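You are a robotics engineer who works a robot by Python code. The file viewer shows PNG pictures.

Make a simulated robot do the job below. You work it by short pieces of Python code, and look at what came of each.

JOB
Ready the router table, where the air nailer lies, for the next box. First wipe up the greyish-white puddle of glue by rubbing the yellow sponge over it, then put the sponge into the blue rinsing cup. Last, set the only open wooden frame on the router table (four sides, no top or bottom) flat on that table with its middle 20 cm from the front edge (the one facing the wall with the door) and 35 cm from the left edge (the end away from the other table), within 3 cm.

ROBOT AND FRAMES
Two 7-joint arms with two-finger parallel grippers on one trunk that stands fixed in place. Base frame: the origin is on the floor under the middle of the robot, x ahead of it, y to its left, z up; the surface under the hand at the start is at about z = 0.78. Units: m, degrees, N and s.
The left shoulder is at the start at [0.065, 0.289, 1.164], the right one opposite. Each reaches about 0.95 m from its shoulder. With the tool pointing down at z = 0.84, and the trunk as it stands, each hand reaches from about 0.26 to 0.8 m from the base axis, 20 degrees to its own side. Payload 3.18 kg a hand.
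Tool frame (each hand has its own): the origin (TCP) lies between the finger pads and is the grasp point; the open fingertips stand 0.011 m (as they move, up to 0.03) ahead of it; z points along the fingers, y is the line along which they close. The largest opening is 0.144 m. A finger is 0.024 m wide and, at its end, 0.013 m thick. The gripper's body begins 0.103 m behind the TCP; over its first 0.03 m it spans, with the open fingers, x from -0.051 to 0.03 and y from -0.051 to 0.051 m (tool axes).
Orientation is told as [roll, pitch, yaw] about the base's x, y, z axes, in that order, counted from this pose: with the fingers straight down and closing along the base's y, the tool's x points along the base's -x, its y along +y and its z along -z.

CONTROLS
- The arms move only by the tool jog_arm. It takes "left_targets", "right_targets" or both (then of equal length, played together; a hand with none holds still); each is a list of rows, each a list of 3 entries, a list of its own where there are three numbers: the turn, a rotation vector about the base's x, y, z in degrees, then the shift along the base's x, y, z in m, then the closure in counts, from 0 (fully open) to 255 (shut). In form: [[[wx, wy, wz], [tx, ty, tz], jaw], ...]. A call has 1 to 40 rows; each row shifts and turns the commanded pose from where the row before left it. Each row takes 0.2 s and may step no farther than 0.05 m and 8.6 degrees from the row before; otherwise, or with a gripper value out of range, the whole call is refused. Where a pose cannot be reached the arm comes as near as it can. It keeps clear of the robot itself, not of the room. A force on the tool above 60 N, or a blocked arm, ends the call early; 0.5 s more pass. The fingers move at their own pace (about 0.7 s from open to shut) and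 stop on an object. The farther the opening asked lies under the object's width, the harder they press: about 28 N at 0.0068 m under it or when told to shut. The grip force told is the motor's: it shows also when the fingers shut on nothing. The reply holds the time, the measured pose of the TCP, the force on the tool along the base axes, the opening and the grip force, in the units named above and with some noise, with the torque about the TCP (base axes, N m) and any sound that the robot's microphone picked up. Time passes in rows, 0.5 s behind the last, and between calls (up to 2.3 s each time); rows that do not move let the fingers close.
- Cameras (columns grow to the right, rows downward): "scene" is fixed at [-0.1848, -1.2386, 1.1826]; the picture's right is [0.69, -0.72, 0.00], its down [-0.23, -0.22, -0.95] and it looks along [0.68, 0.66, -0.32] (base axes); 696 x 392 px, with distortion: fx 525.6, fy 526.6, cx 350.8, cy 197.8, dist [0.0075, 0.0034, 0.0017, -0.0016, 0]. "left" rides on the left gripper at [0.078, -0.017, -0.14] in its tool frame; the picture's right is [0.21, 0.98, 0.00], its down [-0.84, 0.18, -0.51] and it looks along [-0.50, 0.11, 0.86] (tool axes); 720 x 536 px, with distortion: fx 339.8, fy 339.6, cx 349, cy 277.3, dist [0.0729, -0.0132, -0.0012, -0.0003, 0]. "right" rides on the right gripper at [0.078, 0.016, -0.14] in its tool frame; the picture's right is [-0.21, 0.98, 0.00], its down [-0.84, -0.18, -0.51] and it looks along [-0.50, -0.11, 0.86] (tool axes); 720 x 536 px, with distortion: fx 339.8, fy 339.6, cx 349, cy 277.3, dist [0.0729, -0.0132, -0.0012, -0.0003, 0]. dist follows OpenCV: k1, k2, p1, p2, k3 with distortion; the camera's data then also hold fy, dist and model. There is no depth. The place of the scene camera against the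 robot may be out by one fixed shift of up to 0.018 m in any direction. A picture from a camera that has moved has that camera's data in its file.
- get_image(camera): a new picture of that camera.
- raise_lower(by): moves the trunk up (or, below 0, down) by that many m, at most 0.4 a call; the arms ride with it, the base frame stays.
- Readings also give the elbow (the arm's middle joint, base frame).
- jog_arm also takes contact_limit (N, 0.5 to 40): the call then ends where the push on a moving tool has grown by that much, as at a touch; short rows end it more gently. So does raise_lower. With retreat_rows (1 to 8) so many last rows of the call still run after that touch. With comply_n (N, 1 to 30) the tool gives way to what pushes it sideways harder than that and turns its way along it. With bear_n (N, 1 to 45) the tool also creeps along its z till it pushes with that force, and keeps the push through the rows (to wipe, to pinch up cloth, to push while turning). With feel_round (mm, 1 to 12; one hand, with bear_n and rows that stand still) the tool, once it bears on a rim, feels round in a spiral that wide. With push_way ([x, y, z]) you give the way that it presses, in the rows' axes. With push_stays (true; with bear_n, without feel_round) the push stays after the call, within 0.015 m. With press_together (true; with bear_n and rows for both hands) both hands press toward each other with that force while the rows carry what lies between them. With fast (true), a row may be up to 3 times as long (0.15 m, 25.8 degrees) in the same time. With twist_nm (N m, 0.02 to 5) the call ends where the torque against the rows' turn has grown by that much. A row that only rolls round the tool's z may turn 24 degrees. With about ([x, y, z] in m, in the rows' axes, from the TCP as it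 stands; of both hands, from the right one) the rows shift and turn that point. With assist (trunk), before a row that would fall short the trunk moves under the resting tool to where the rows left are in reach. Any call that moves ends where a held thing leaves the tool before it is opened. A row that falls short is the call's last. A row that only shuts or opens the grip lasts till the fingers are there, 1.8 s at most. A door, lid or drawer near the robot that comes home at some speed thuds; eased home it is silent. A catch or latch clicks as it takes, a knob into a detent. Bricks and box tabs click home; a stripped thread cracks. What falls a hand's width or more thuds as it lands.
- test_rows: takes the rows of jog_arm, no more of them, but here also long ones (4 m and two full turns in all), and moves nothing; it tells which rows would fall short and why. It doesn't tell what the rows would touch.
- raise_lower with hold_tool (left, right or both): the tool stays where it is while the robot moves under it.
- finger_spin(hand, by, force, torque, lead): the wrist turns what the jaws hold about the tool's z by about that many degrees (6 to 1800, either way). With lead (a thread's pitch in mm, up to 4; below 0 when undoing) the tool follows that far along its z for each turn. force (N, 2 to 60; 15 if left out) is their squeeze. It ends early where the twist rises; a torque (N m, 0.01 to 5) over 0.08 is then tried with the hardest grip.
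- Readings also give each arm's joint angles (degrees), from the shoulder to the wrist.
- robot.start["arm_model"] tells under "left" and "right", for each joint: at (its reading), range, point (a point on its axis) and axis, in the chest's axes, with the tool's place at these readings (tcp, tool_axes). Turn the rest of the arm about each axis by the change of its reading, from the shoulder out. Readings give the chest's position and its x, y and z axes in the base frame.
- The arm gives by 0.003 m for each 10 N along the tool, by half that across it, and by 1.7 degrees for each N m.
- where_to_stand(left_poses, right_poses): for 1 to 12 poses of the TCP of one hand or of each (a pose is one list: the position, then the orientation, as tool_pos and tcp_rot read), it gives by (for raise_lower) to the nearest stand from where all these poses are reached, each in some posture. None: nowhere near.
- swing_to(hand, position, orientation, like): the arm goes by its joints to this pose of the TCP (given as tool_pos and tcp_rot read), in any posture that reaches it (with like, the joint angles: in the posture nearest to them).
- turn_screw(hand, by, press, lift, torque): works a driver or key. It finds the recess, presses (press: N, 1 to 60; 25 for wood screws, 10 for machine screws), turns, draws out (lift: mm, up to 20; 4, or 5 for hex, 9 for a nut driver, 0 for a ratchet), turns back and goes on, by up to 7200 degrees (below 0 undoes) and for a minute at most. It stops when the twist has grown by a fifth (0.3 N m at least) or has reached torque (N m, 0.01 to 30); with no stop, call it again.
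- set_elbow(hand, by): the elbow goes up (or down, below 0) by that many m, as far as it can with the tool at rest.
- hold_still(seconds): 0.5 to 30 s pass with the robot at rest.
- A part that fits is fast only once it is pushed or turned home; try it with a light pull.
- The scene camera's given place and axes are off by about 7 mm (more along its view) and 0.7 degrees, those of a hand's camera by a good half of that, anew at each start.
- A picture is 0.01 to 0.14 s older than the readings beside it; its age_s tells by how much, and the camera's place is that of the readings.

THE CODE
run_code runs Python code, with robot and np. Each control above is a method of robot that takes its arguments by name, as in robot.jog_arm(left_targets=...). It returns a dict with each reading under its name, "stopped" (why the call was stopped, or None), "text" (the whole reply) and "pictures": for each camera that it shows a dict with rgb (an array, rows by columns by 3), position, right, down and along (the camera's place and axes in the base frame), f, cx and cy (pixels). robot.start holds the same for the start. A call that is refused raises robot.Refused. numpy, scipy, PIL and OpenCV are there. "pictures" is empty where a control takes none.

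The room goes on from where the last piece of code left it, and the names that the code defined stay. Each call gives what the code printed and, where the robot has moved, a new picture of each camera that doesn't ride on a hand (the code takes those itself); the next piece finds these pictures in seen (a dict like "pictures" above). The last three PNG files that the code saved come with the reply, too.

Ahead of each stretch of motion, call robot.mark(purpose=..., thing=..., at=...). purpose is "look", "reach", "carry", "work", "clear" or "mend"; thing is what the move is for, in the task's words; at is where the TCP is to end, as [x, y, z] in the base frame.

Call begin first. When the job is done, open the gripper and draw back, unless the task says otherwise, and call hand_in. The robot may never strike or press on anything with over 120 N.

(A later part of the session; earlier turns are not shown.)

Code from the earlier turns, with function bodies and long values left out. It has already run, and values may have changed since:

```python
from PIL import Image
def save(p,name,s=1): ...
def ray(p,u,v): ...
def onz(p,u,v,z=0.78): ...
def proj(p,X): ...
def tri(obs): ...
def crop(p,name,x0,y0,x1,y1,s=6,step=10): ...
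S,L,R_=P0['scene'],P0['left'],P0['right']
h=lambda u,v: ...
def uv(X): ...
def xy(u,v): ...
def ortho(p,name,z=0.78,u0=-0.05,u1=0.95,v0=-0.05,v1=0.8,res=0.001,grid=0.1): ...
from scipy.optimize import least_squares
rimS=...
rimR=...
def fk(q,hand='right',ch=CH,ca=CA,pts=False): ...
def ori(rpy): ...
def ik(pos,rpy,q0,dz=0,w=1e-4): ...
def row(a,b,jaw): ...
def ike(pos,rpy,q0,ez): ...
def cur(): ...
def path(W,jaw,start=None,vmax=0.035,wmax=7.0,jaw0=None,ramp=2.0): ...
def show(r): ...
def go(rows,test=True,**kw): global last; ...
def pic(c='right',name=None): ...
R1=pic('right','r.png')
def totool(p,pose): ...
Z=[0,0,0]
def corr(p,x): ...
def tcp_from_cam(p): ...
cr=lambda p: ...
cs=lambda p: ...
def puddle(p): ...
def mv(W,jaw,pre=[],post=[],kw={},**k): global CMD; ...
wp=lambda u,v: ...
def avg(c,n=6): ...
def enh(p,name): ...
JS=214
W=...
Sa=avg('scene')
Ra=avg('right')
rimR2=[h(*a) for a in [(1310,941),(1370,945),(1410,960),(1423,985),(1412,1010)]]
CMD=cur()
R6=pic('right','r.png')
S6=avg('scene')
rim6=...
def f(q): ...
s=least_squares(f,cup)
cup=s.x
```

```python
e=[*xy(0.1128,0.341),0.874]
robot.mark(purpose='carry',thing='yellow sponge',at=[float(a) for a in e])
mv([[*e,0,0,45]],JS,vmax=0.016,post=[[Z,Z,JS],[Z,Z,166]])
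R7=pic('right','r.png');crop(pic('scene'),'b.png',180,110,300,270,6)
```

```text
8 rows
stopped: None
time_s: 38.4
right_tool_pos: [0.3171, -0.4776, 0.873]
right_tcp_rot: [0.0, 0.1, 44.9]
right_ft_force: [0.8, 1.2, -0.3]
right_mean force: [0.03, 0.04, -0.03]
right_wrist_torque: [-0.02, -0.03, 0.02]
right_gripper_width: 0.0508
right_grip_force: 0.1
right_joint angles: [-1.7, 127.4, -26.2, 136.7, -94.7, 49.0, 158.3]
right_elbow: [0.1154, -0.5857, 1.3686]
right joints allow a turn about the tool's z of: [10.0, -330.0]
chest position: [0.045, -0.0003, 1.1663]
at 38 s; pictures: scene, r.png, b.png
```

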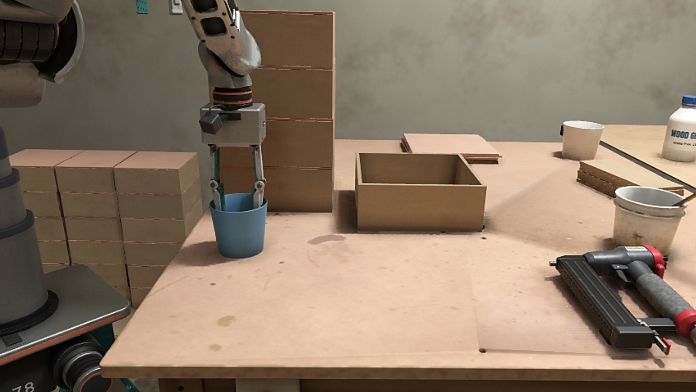

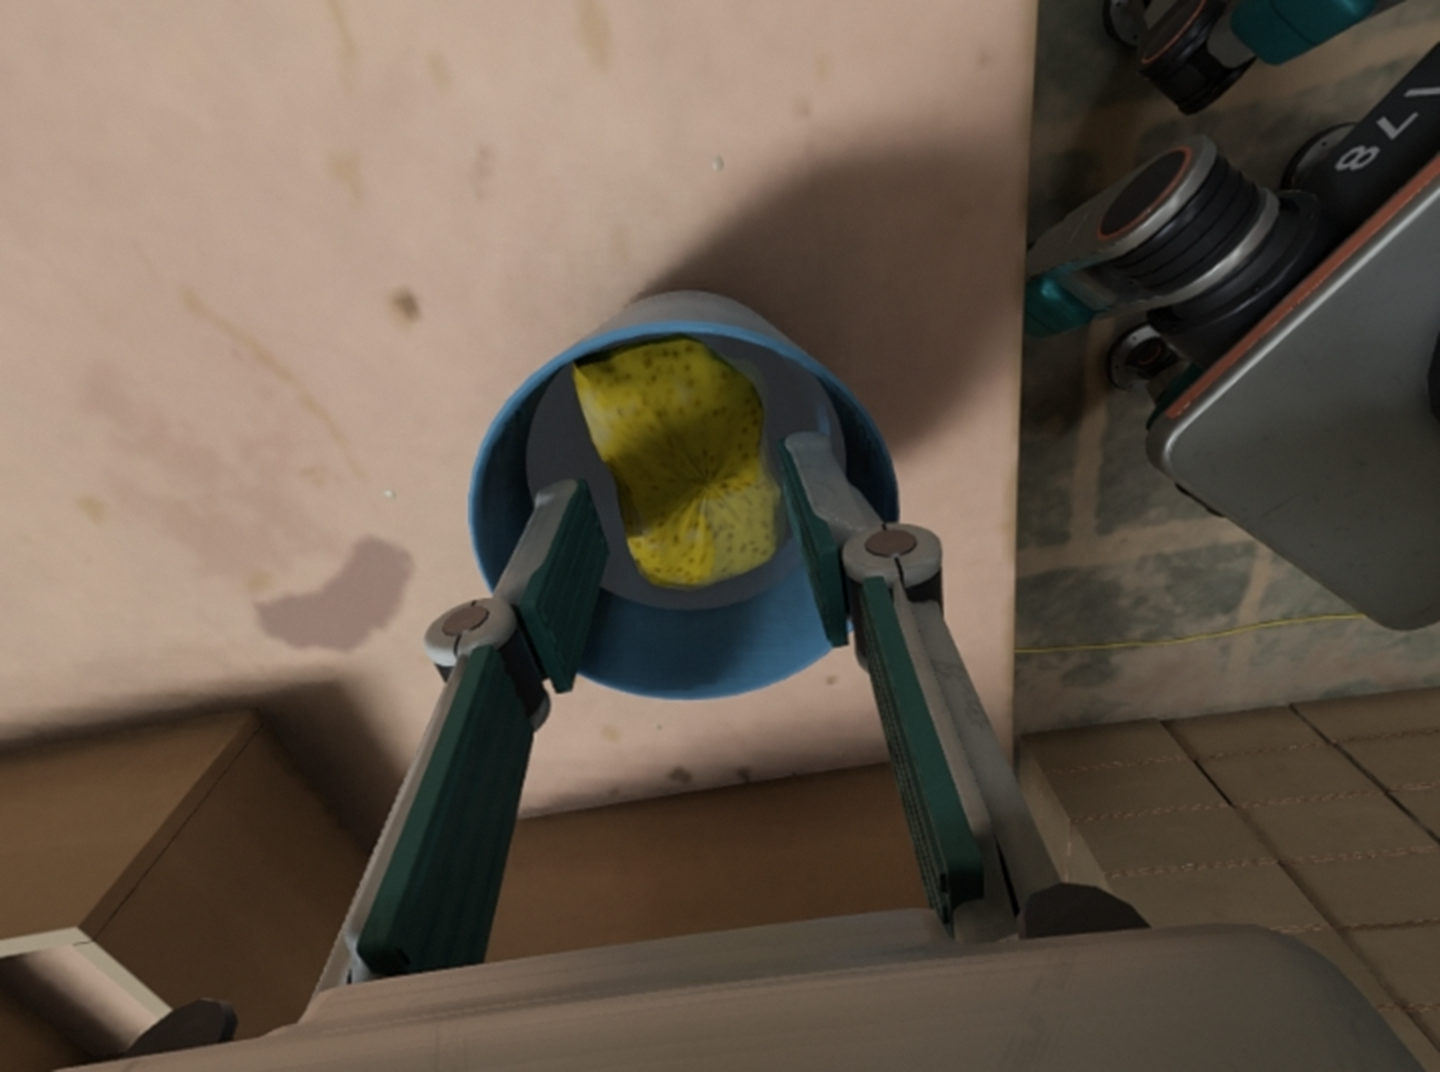

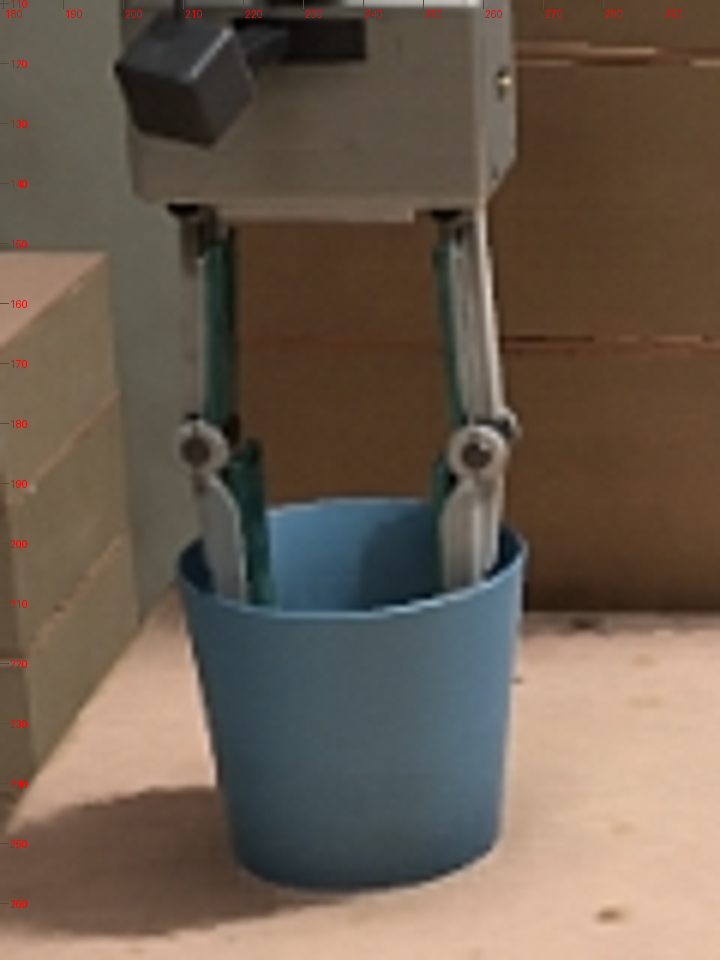

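```python
X,e=tri([(cr(R6),*h(222,773)),(cr(R7),*h(78,928)),(cr(R_),*h(751,568)),(cs(S),357.7,184.3)]);print('FL top',X,uv(X).round(4).tolist(),e)
X,e=tri([(cr(R1),*h(1356,655)),(cr(R_),*h(560,802)),(cs(S),486.3,186.3)]);print('FR top',X,uv(X).round(4).tolist(),e)
print('BR',uv(onz(cr(R_),*h(819,910),0.872)),uv(onz(cs(S),460,153,0.872)),'BL',uv(onz(cs(S),355.5,151.7,0.872)))
print('front edge',[uv(onz(cr(R_),*h(*a))).round(4).tolist() for a in [(68,0),(47,170),(0,490)]],[uv(onz(cr(R1),*h(*a))).round(4).tolist() for a in [(0,383),(150,578),(255,712)]],[uv(onz(cs(S),*h(*a))).round(4).tolist() for a in [(202,732),(700,735),(1390,741)]])
for yf in (135,-45):
    W=[CMD,[*CMD[:2],0.935,0,0,45],[*xy(0.28,0.37),0.95,0,0,(45+yf)/2],[*xy(0.4545,0.436),0.93,0,0,yf],[*xy(0.4545,0.436),0.848,0,0,yf],[*xy(0.4545,0.436),0.878,0,0,yf],[*xy(0.352,0.083),0.878,0,0,yf],[*xy(0.352,0.083),0.848,0,0,yf],[*xy(0.352,0.083),0.98,0,0,yf]]
    print(yf,robot.test_rows(right_targets=[row(a,b,166) for a,b in zip(W[:-1],W[1:])])['text'])
```

```text
FL top [ 0.535 -0.566  0.875] [0.3288, 0.4313] [0.00025459973166595156, 0.0007575473217866249, 0.0014900785533951634, 0.0013611410675257046]
FR top [ 0.712 -0.743  0.873] [0.5785, 0.4313] [0.0008142877745880114, 0.0008566900427986023, 0.0005368263114569176]
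BR [0.581 0.68 ] [0.584 0.694] BL [0.333 0.699]
front edge [[0.2861, 0.0065], [0.3707, 0.0061], [0.5977, 0.0052]] [[0.4988, 0.0038], [0.5866, 0.0025], [0.6771, 0.0034]] [[0.0091, 0.0091], [0.3094, 0.0042], [0.73, -0.0008]]
135 every row is in reach
-45 every row is in reach
at 38 s; pictures: scene
```

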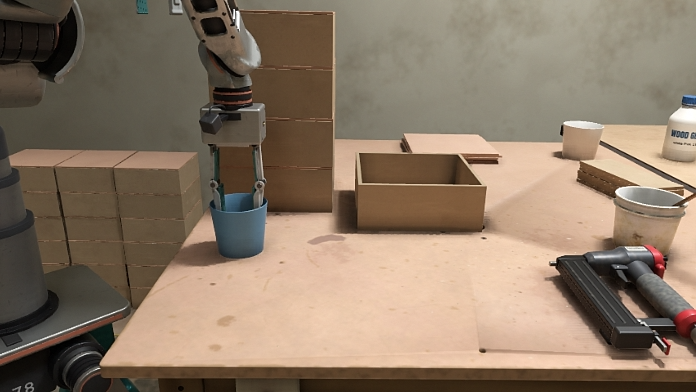

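```python
gf=[*xy(0.4537,0.4355),0.849]
robot.mark(purpose='reach',thing='open wooden frame',at=[float(a) for a in gf])
mv([[*CMD[:2],0.918,0,0,49],[*xy(0.26,0.365),0.945,0,0,88],[*gf[:2],0.925,0,0,135]],166,vmax=0.035,wmax=8)
R8=pic('right','r.png');ortho(cr(R8),'a.png',0.873,0.30,0.62,0.36,0.72,0.0004,0.02)
```

```text
15 rows
stopped: None
time_s: 42.7
right_tool_pos: [0.628, -0.651, 0.9227]
right_tcp_rot: [0.2, 0.1, 135.2]
right_ft_force: [0.7, -0.1, 0.1]
right_wrist_torque: [-0.01, -0.01, -0.04]
right_gripper_width: 0.0508
right_grip_force: 0.0
right_joint angles: [-60.0, 136.4, 20.9, 46.3, -64.3, 85.2, 2.6]
right_elbow: [0.3224, -0.5334, 1.2567]
right joints allow a turn about the tool's z of: [170.0, -170.0]
chest position: [0.045, -0.0003, 1.1663]
at 43 s; pictures: scene, r.png, a.png
```

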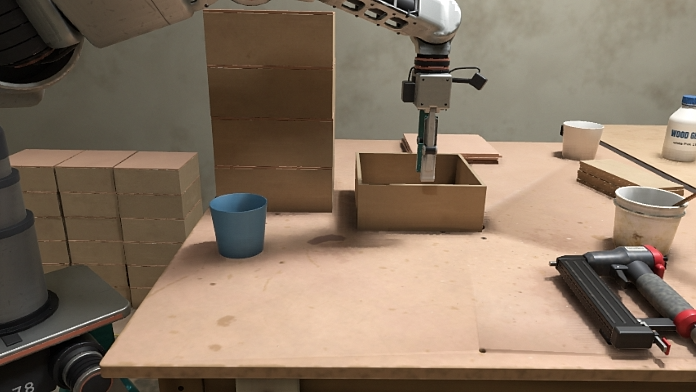

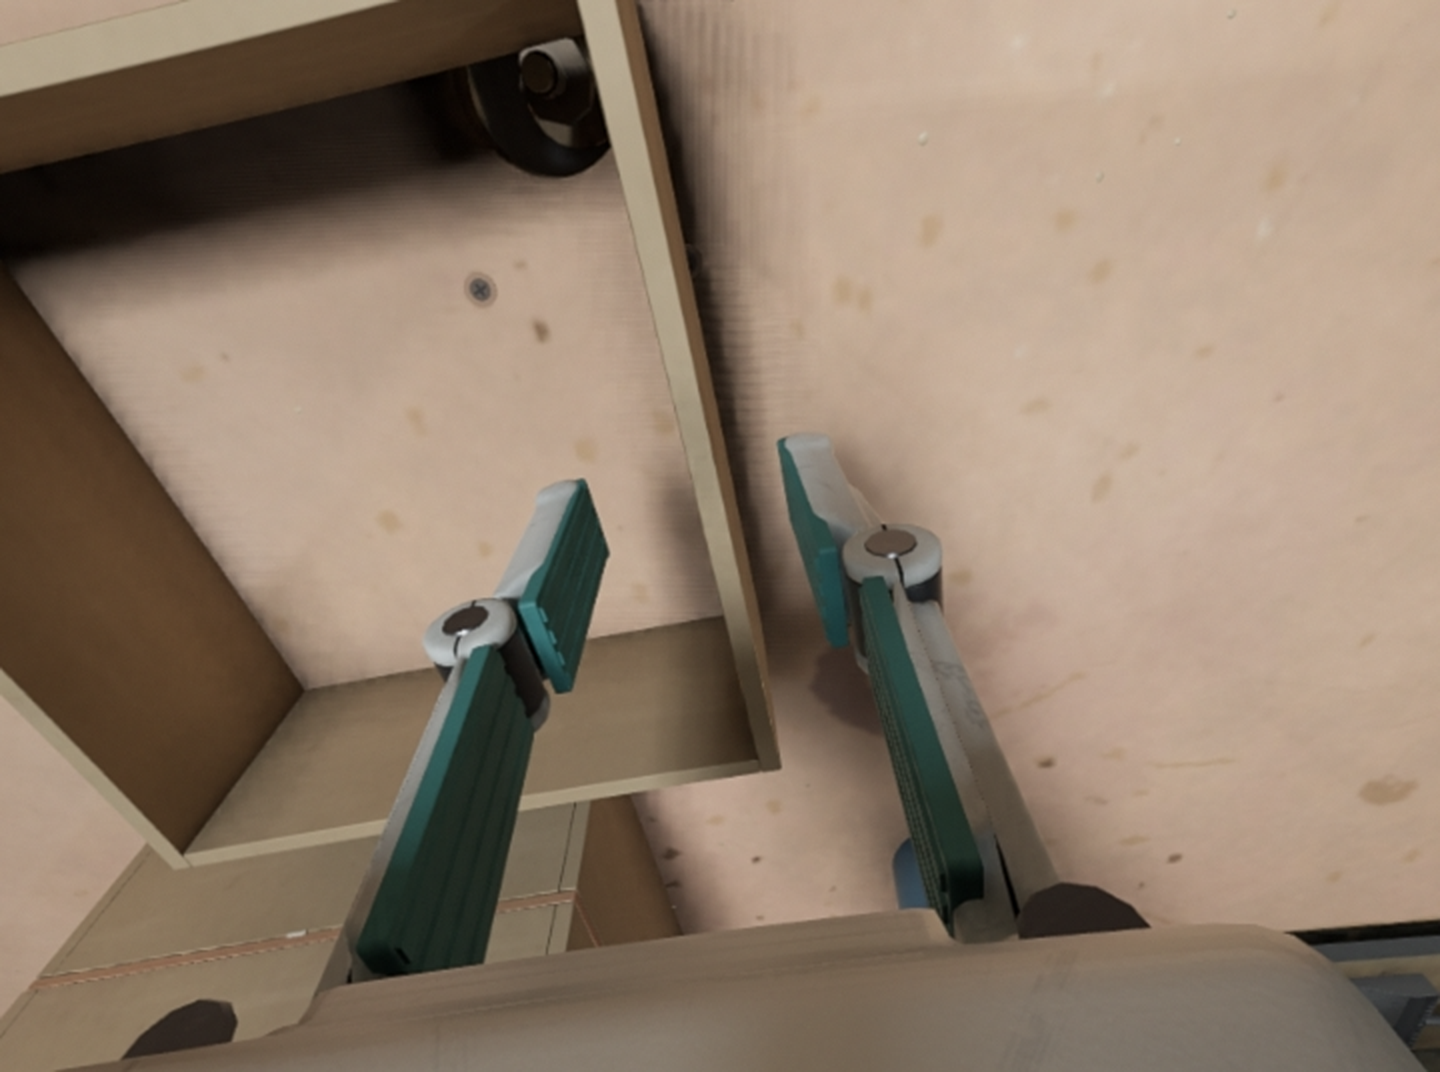

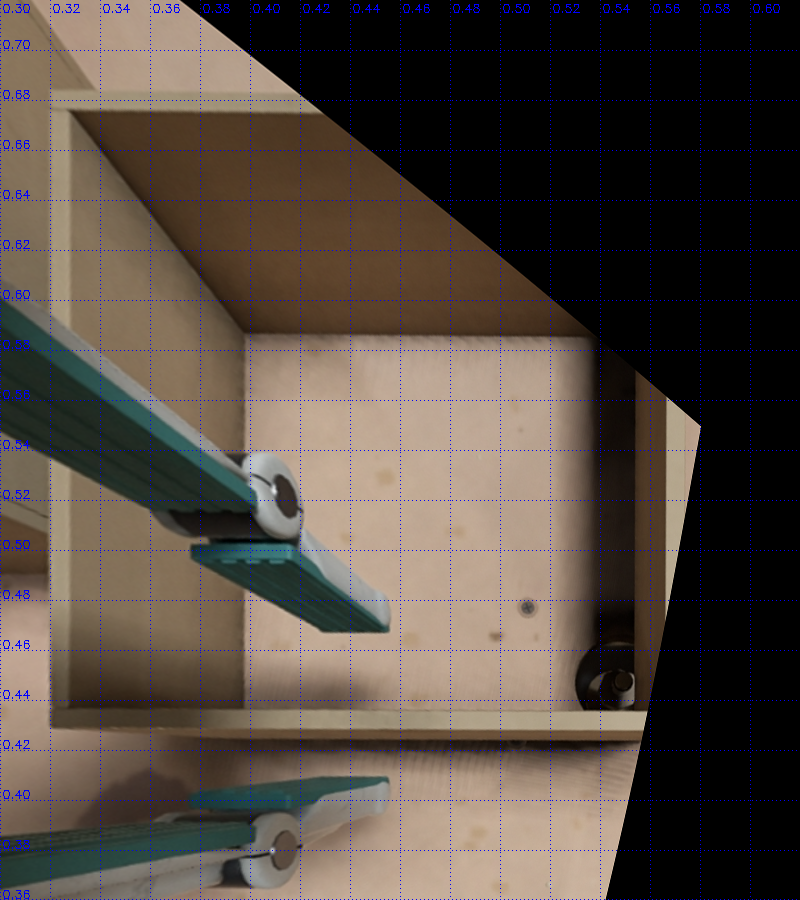

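```python
gf=[*xy(0.4505,0.4335),0.849]
W=[CMD,[*gf,0,0,135],[*gf[:2],0.905,0,0,135],[*xy(0.352,0.083),0.89,0,0,135],[*xy(0.352,0.083),0.848,0,0,135]]
print(robot.test_rows(right_targets=[row(a,b,166) for a,b in zip(W[:-1],W[1:])])['text'])
robot.mark(purpose='reach',thing='open wooden frame',at=[float(a) for a in gf])
mv([[*gf,0,0,135]],190,jaw0=166,vmax=0.022,post=[[Z,Z,205],[Z,Z,255]])
R9=pic('right','r.png');crop(R8,'a.png',200,0,330,110,8);crop(R_,'b.png',290,330,370,390,10)
```

```text
every row is in reach
8 rows
stopped: None
time_s: 45.6
right_tool_pos: [0.6219, -0.6509, 0.8481]
right_tcp_rot: [-0.2, 0.0, 135.0]
right_ft_force: [0.0, -0.4, 0.4]
right_mean force: [-0.05, -0.19, 0.11]
right_wrist_torque: [0.05, 0.14, 0.04]
right_gripper_width: 0.0079
right_grip_force: 27.7
right_joint angles: [-66.6, 137.4, 16.8, 47.0, -53.7, 74.5, 4.1]
right_elbow: [0.3351, -0.5261, 1.2284]
right joints allow a turn about the tool's z of: [170.0, -170.0]
chest position: [0.0458, 0.0005, 1.1657]
at 46 s; pictures: scene, r.png, a.png, b.png
```

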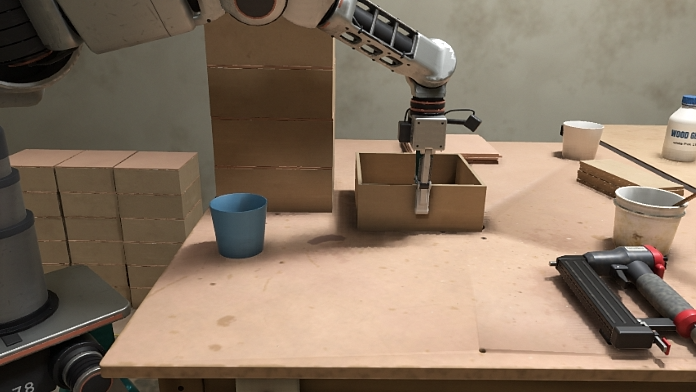

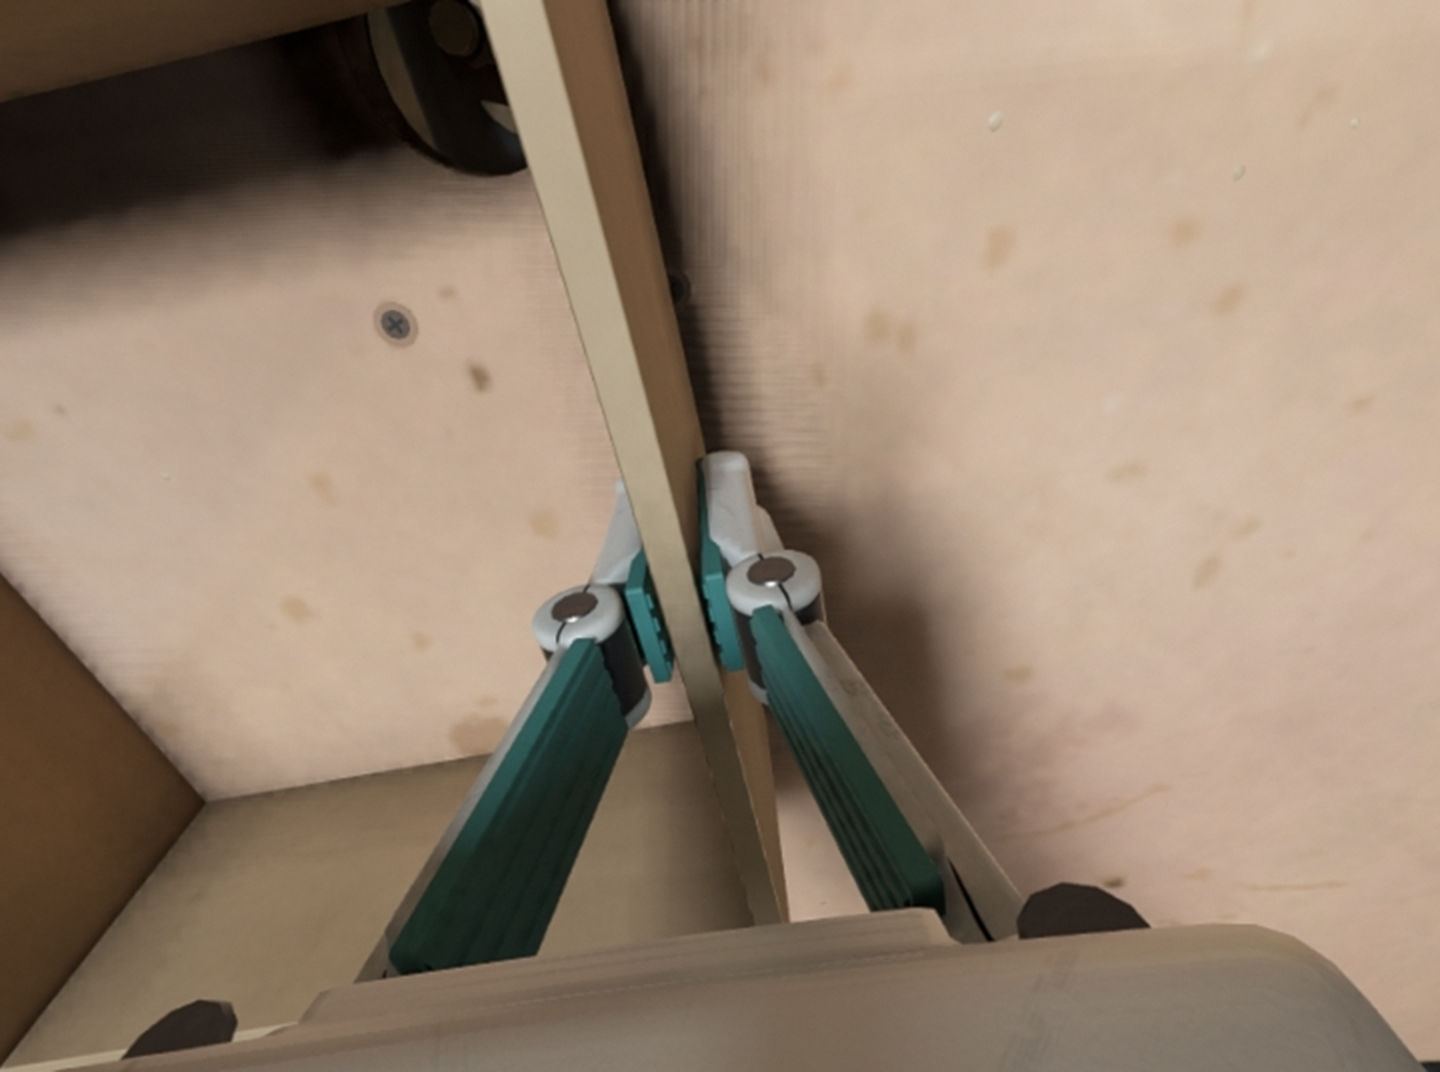

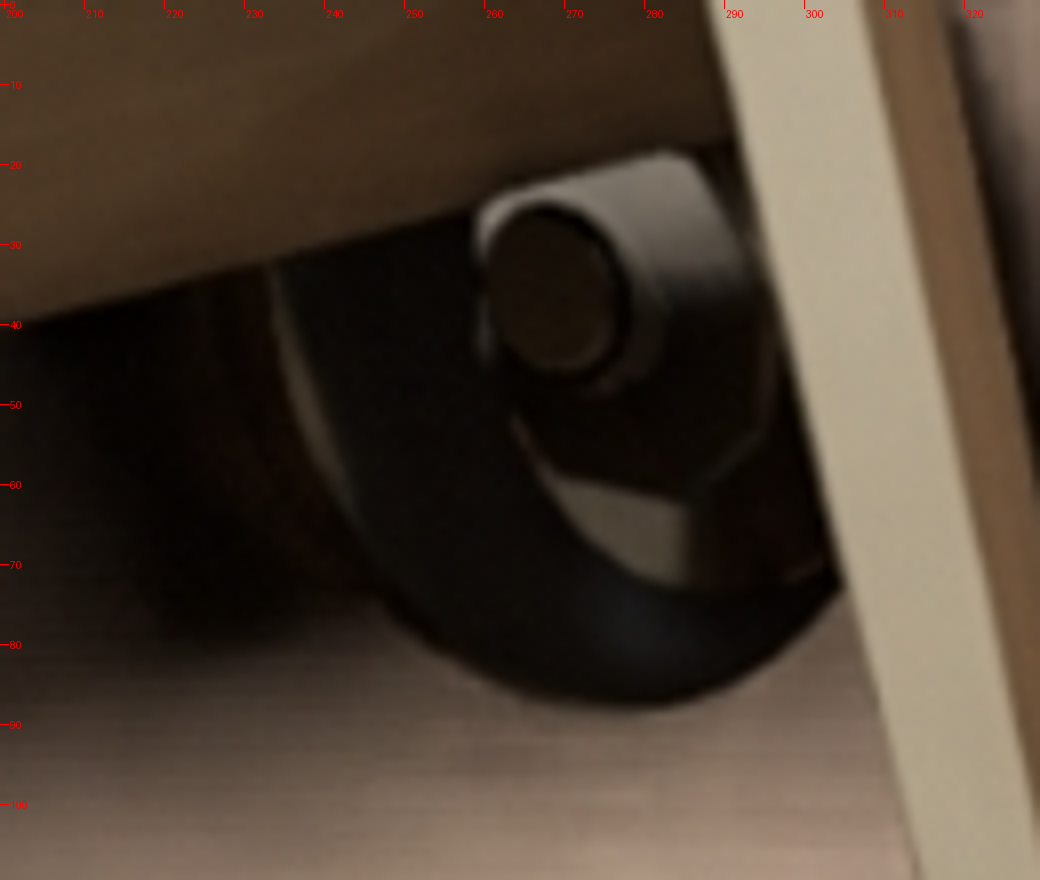

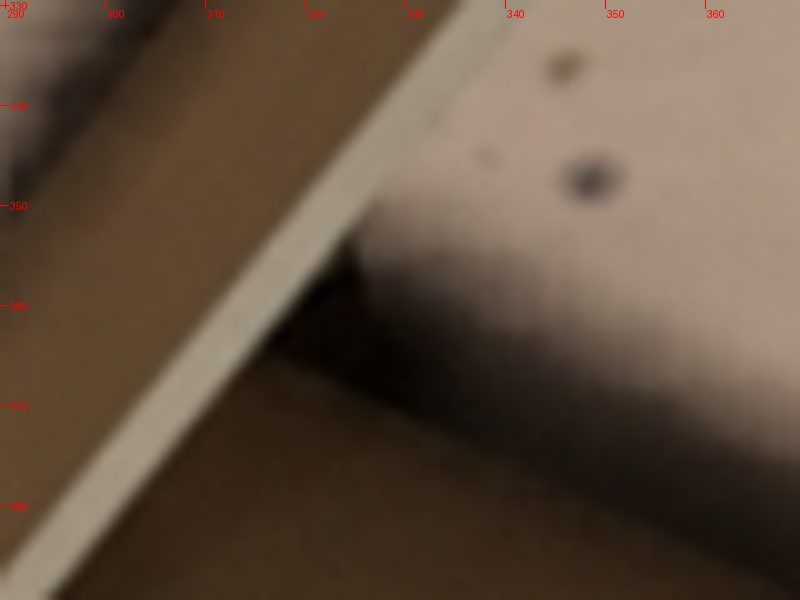

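```python
print('bit',tri([(cr(R8),268.3,35.5),(cr(R9),*h(454,27))]),'screw',tri([(cr(R8),*h(481,289)),(cr(R9),*h(396,324))]))
goal=[*xy(0.353,0.204-0.121),0.849]
robot.mark(purpose='carry',thing='open wooden frame',at=[float(a) for a in goal])
mv([[*gf[:2],0.90,0,0,135]],255,vmax=0.018)
R10=pic('right','r.png');crop(pic('scene'),'b.png',340,110,520,250,7)
```

```text
bit (array([ 0.719, -0.706,  0.788]), [0.0004082281295061078, 0.00040822812950625366]) screw (array([ 0.711, -0.634,  0.778]), [0.0006081922565211434, 0.0006081922565212959])
5 rows
stopped: None
time_s: 47.6
right_tool_pos: [0.62, -0.6512, 0.8991]
right_tcp_rot: [0.2, -0.1, 134.9]
right_ft_force: [0.5, 0.2, -5.9]
right_wrist_torque: [-0.46, 0.45, 0.02]
right_gripper_width: 0.0079
right_grip_force: 27.7
right_joint angles: [-59.8, 137.9, 13.8, 49.0, -55.6, 79.2, 3.1]
right_elbow: [0.3256, -0.5275, 1.2578]
right joints allow a turn about the tool's z of: [170.0, -180.0]
chest position: [0.0461, 0.0001, 1.1656]
at 48 s; pictures: scene, r.png, b.png
```

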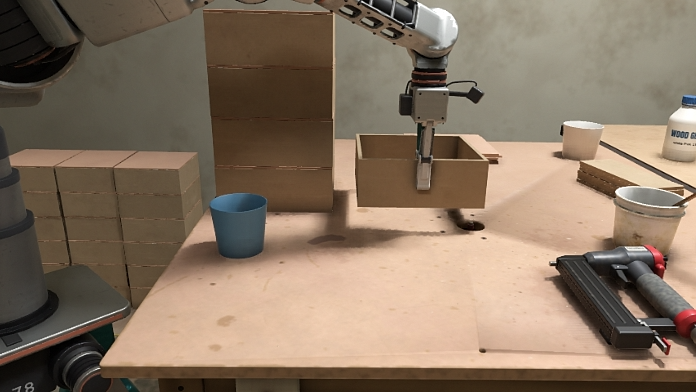

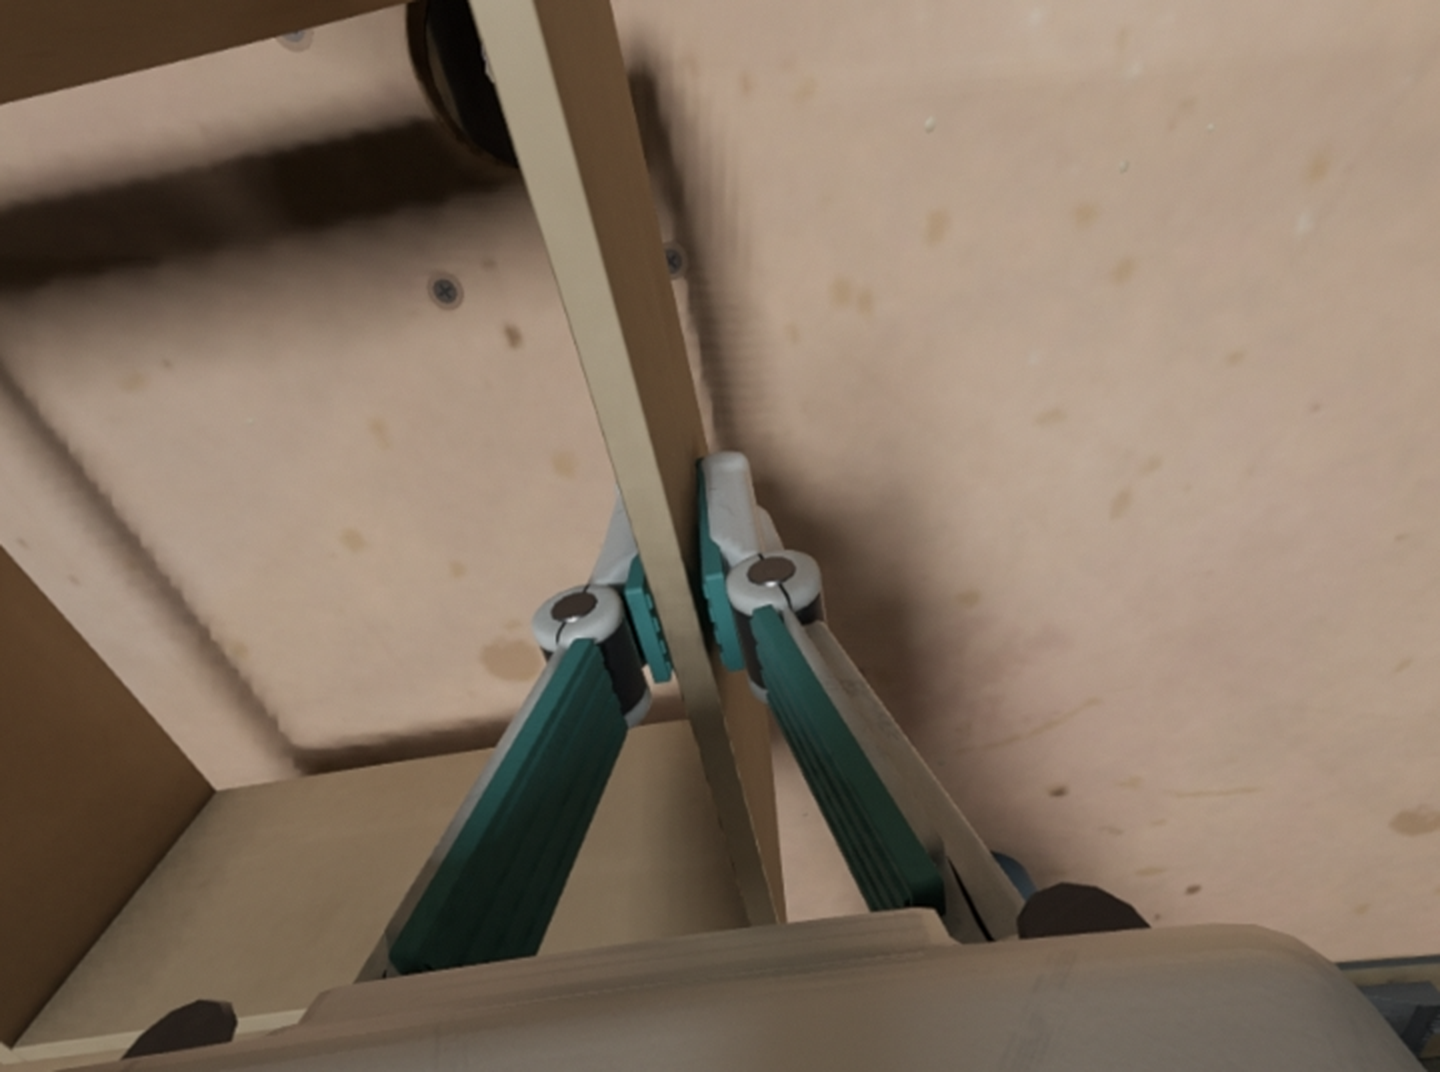

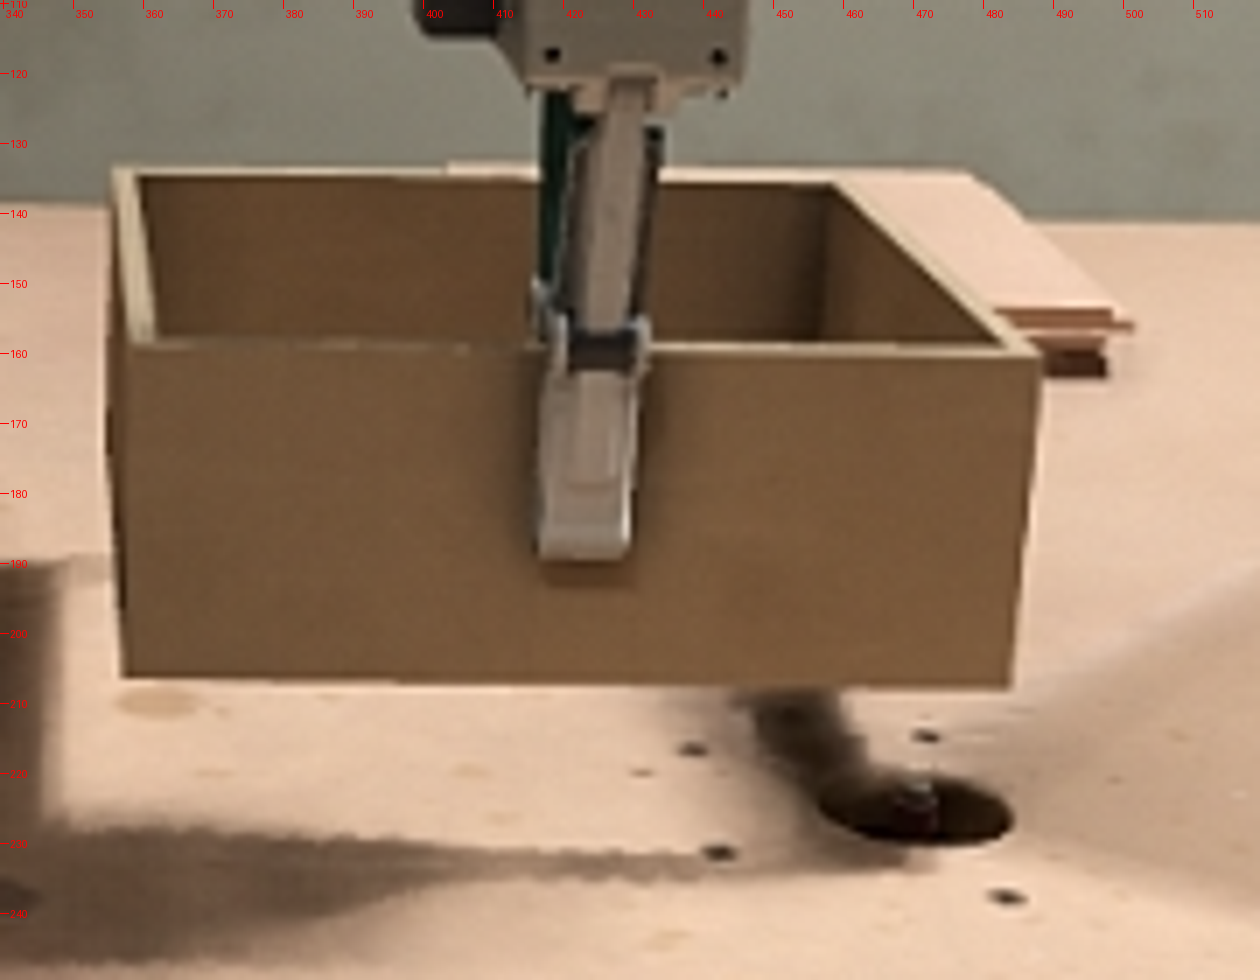

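```python
goal=[*xy(0.351,0.083),0.8485]
robot.mark(purpose='carry',thing='open wooden frame',at=[float(a) for a in goal])
mv([[*xy(0.432,0.28),0.90,0,0,135],[*xy(0.362,0.105),0.888,0,0,135],[*goal[:2],0.8615,0,0,135]],255,vmax=0.03,post=[[Z,[0,0,-0.005],255],[Z,[0,0,-0.004],255],[Z,[0,0,-0.0025],255],[Z,[0,0,-0.0015],255]]+[[Z,Z,255]]*3)
print(uv(cur()))
R11=pic('right','r.png');S11=pic('scene');crop(S11,'b.png',270,190,500,350,6)
```

```text
22 rows
stopped: None
time_s: 52.0
right_tool_pos: [0.3031, -0.8276, 0.8481]
right_tcp_rot: [-1.0, 0.1, 135.0]
right_ft_force: [-1.4, -2.3, -1.5]
right_mean force: [-1.61, -1.07, -0.82]
right_wrist_torque: [-0.16, -0.09, -0.01]
right_gripper_width: 0.0079
right_grip_force: 28.0
right_joint angles: [3.6, 111.2, -47.0, 74.6, -66.1, 64.7, -10.9]
right_elbow: [0.0849, -0.6354, 1.2748]
right joints allow a turn about the tool's z of: [240.0, -160.0]
chest position: [0.0456, -0.0008, 1.1654]
[0.35  0.082]
at 52 s; pictures: scene, r.png, b.png
```

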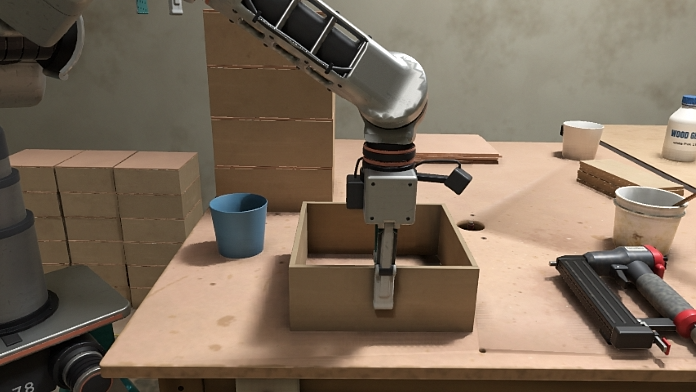

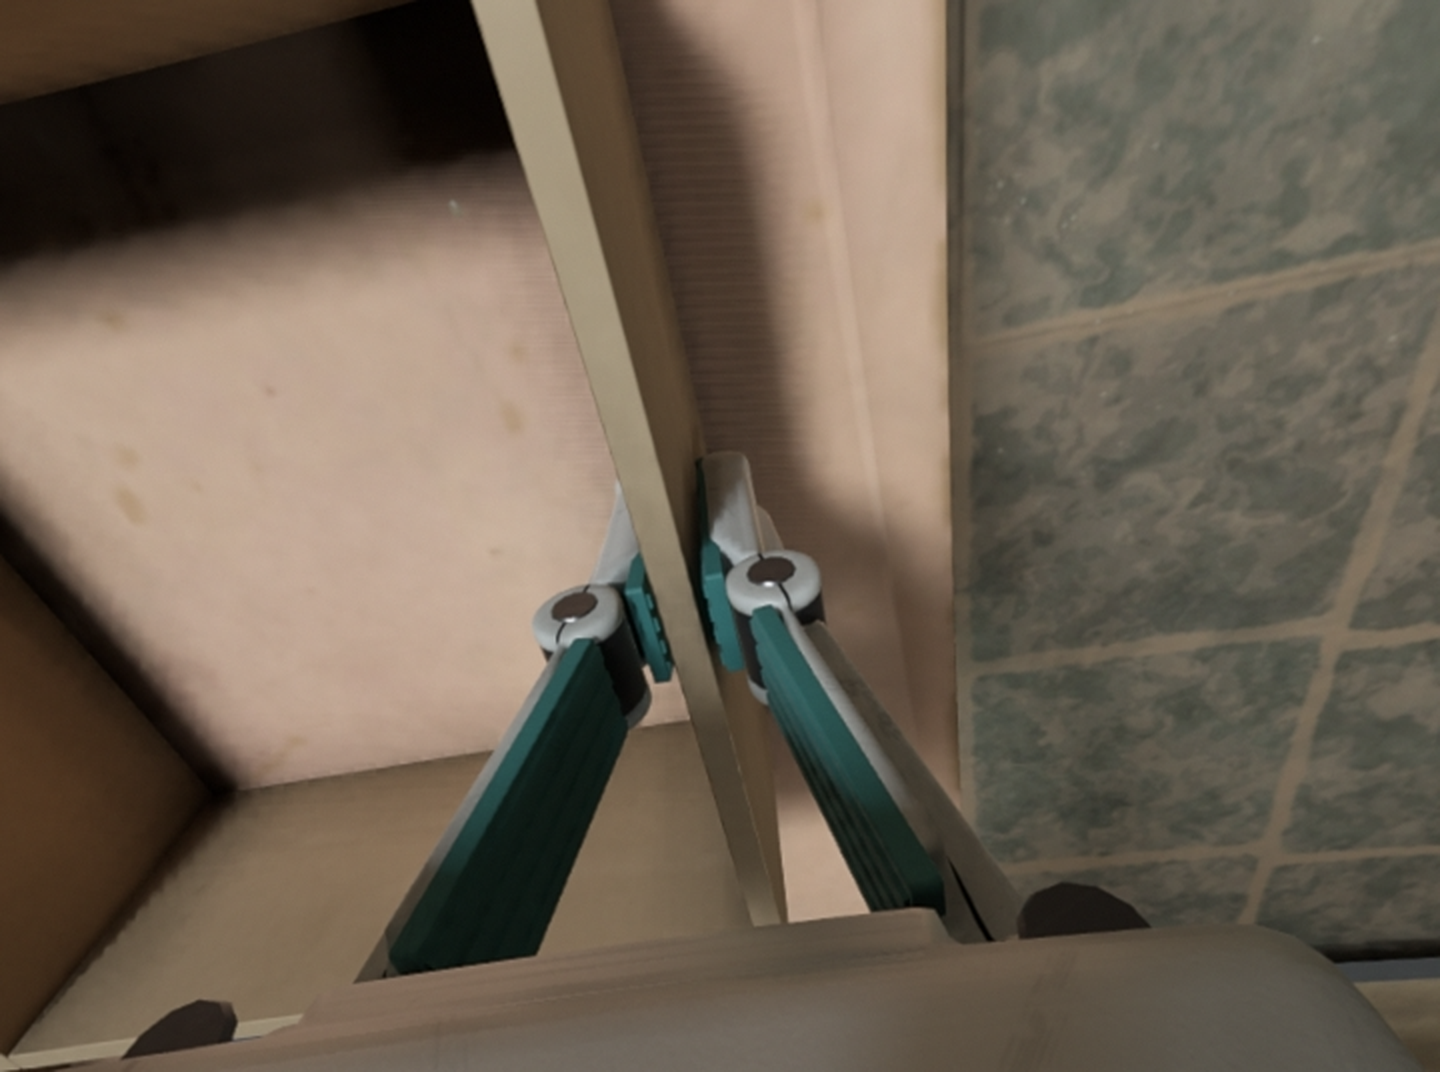

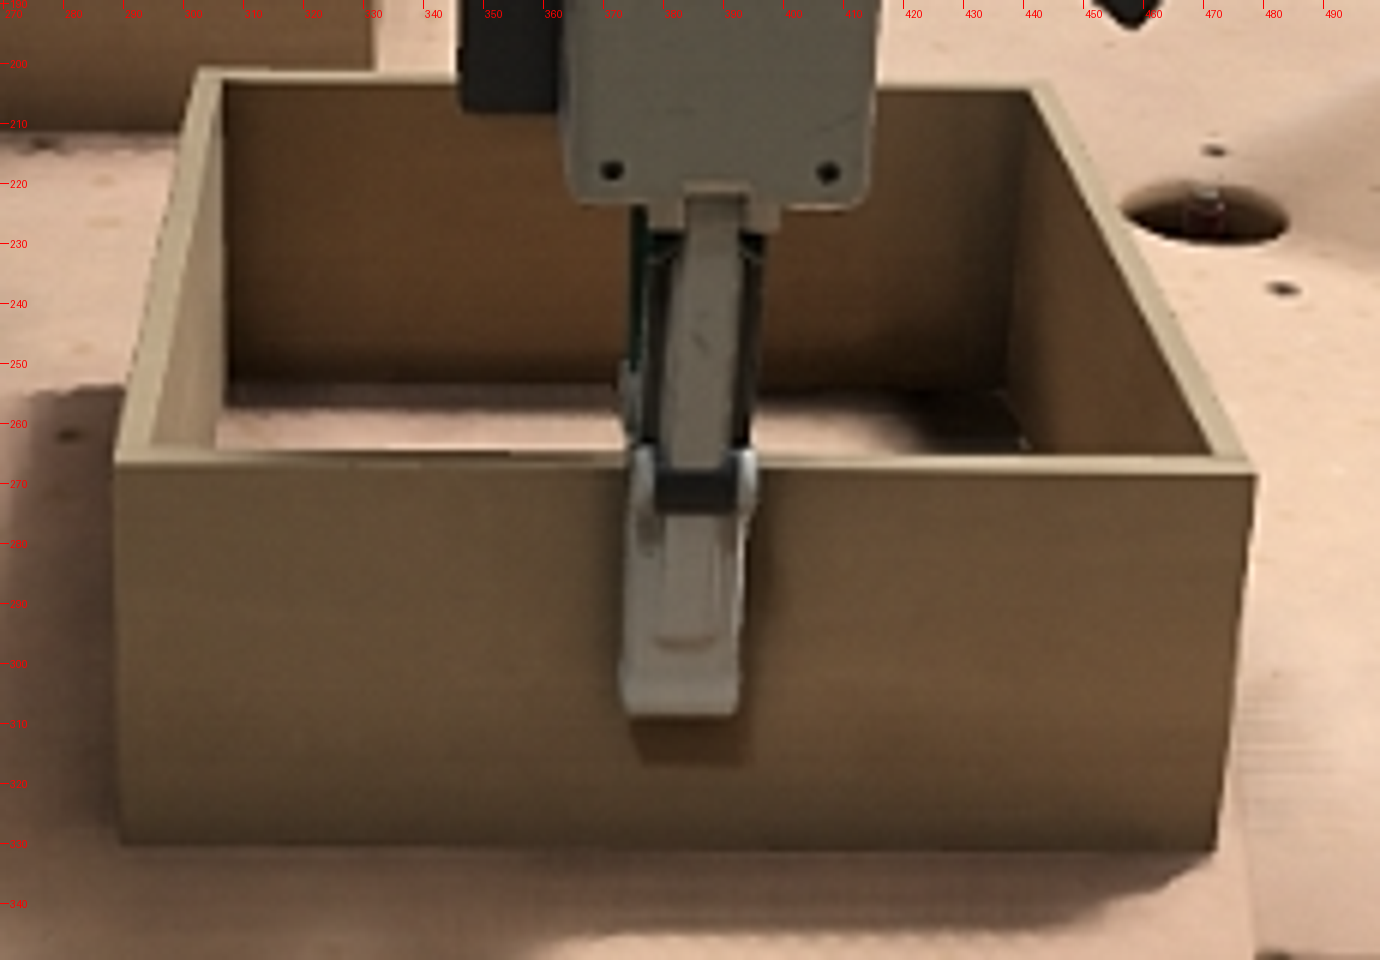

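```python
print('front edge',[uv(onz(cr(R11),*h(*a))).round(4).tolist() for a in [(946,20),(948,400),(958,780)]])
b=[uv(onz(cs(S11),*a)) for a in [(289.5,330.2),(472.3,331.2)]];t=[uv(onz(cs(S11),*a,0.874)) for a in [(288.8,266.7),(479.3,268.7),(443.3,203),(302.5,200.8)]]
print(b,t,np.mean(t,0))
print('left edge',[uv(onz(cs(S),*h(*a))).round(4).tolist() for a in [(202,732),(300,585),(415,420)]])
```

```text
front edge [[0.4368, 0.0043], [0.3468, 0.0047], [0.1764, 0.0059]]
[array([0.229, 0.083]), array([0.477, 0.081])] [array([0.23 , 0.085]), array([0.478, 0.081]), array([0.477, 0.332]), array([0.23, 0.34])] [0.354 0.21 ]
left edge [[0.0091, 0.0091], [0.007, 0.186], [0.0082, 0.5434]]
at 52 s; pictures: none, as the robot has not moved
```

```python
CMD[2]=0.8485
e=[*goal[:2],1.02]
robot.mark(purpose='clear',thing='open wooden frame',at=[float(a) for a in e])
mv([[*e,0,0,135]],0,jaw0=170,pre=[[Z,Z,170]],vmax=0.035)
R12=pic('right','r.png');S12=pic('scene','s.png')
d=np.abs(S12['rgb'].astype(int)-S['rgb'].astype(int)).clip(0,85)*3
Image.fromarray(d.astype(np.uint8)).resize((1392,784)).save('d.png')
```

```text
8 rows
stopped: None
time_s: 55.5
right_tool_pos: [0.3033, -0.8269, 1.0191]
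right_tcp_rot: [0.0, 0.1, 135.1]
right_ft_force: [-0.4, -0.4, 0.3]
right_wrist_torque: [0.01, -0.02, 0.0]
right_gripper_width: 0.1437
right_grip_force: 0.1
right_joint angles: [6.6, 126.6, -45.2, 73.4, -63.0, 82.5, -21.4]
right_elbow: [0.0779, -0.5942, 1.3642]
right joints allow a turn about the tool's z of: [230.0, -150.0]
chest position: [0.0457, -0.0007, 1.1653]
at 55 s; pictures: scene, r.png, s.png, d.png
```

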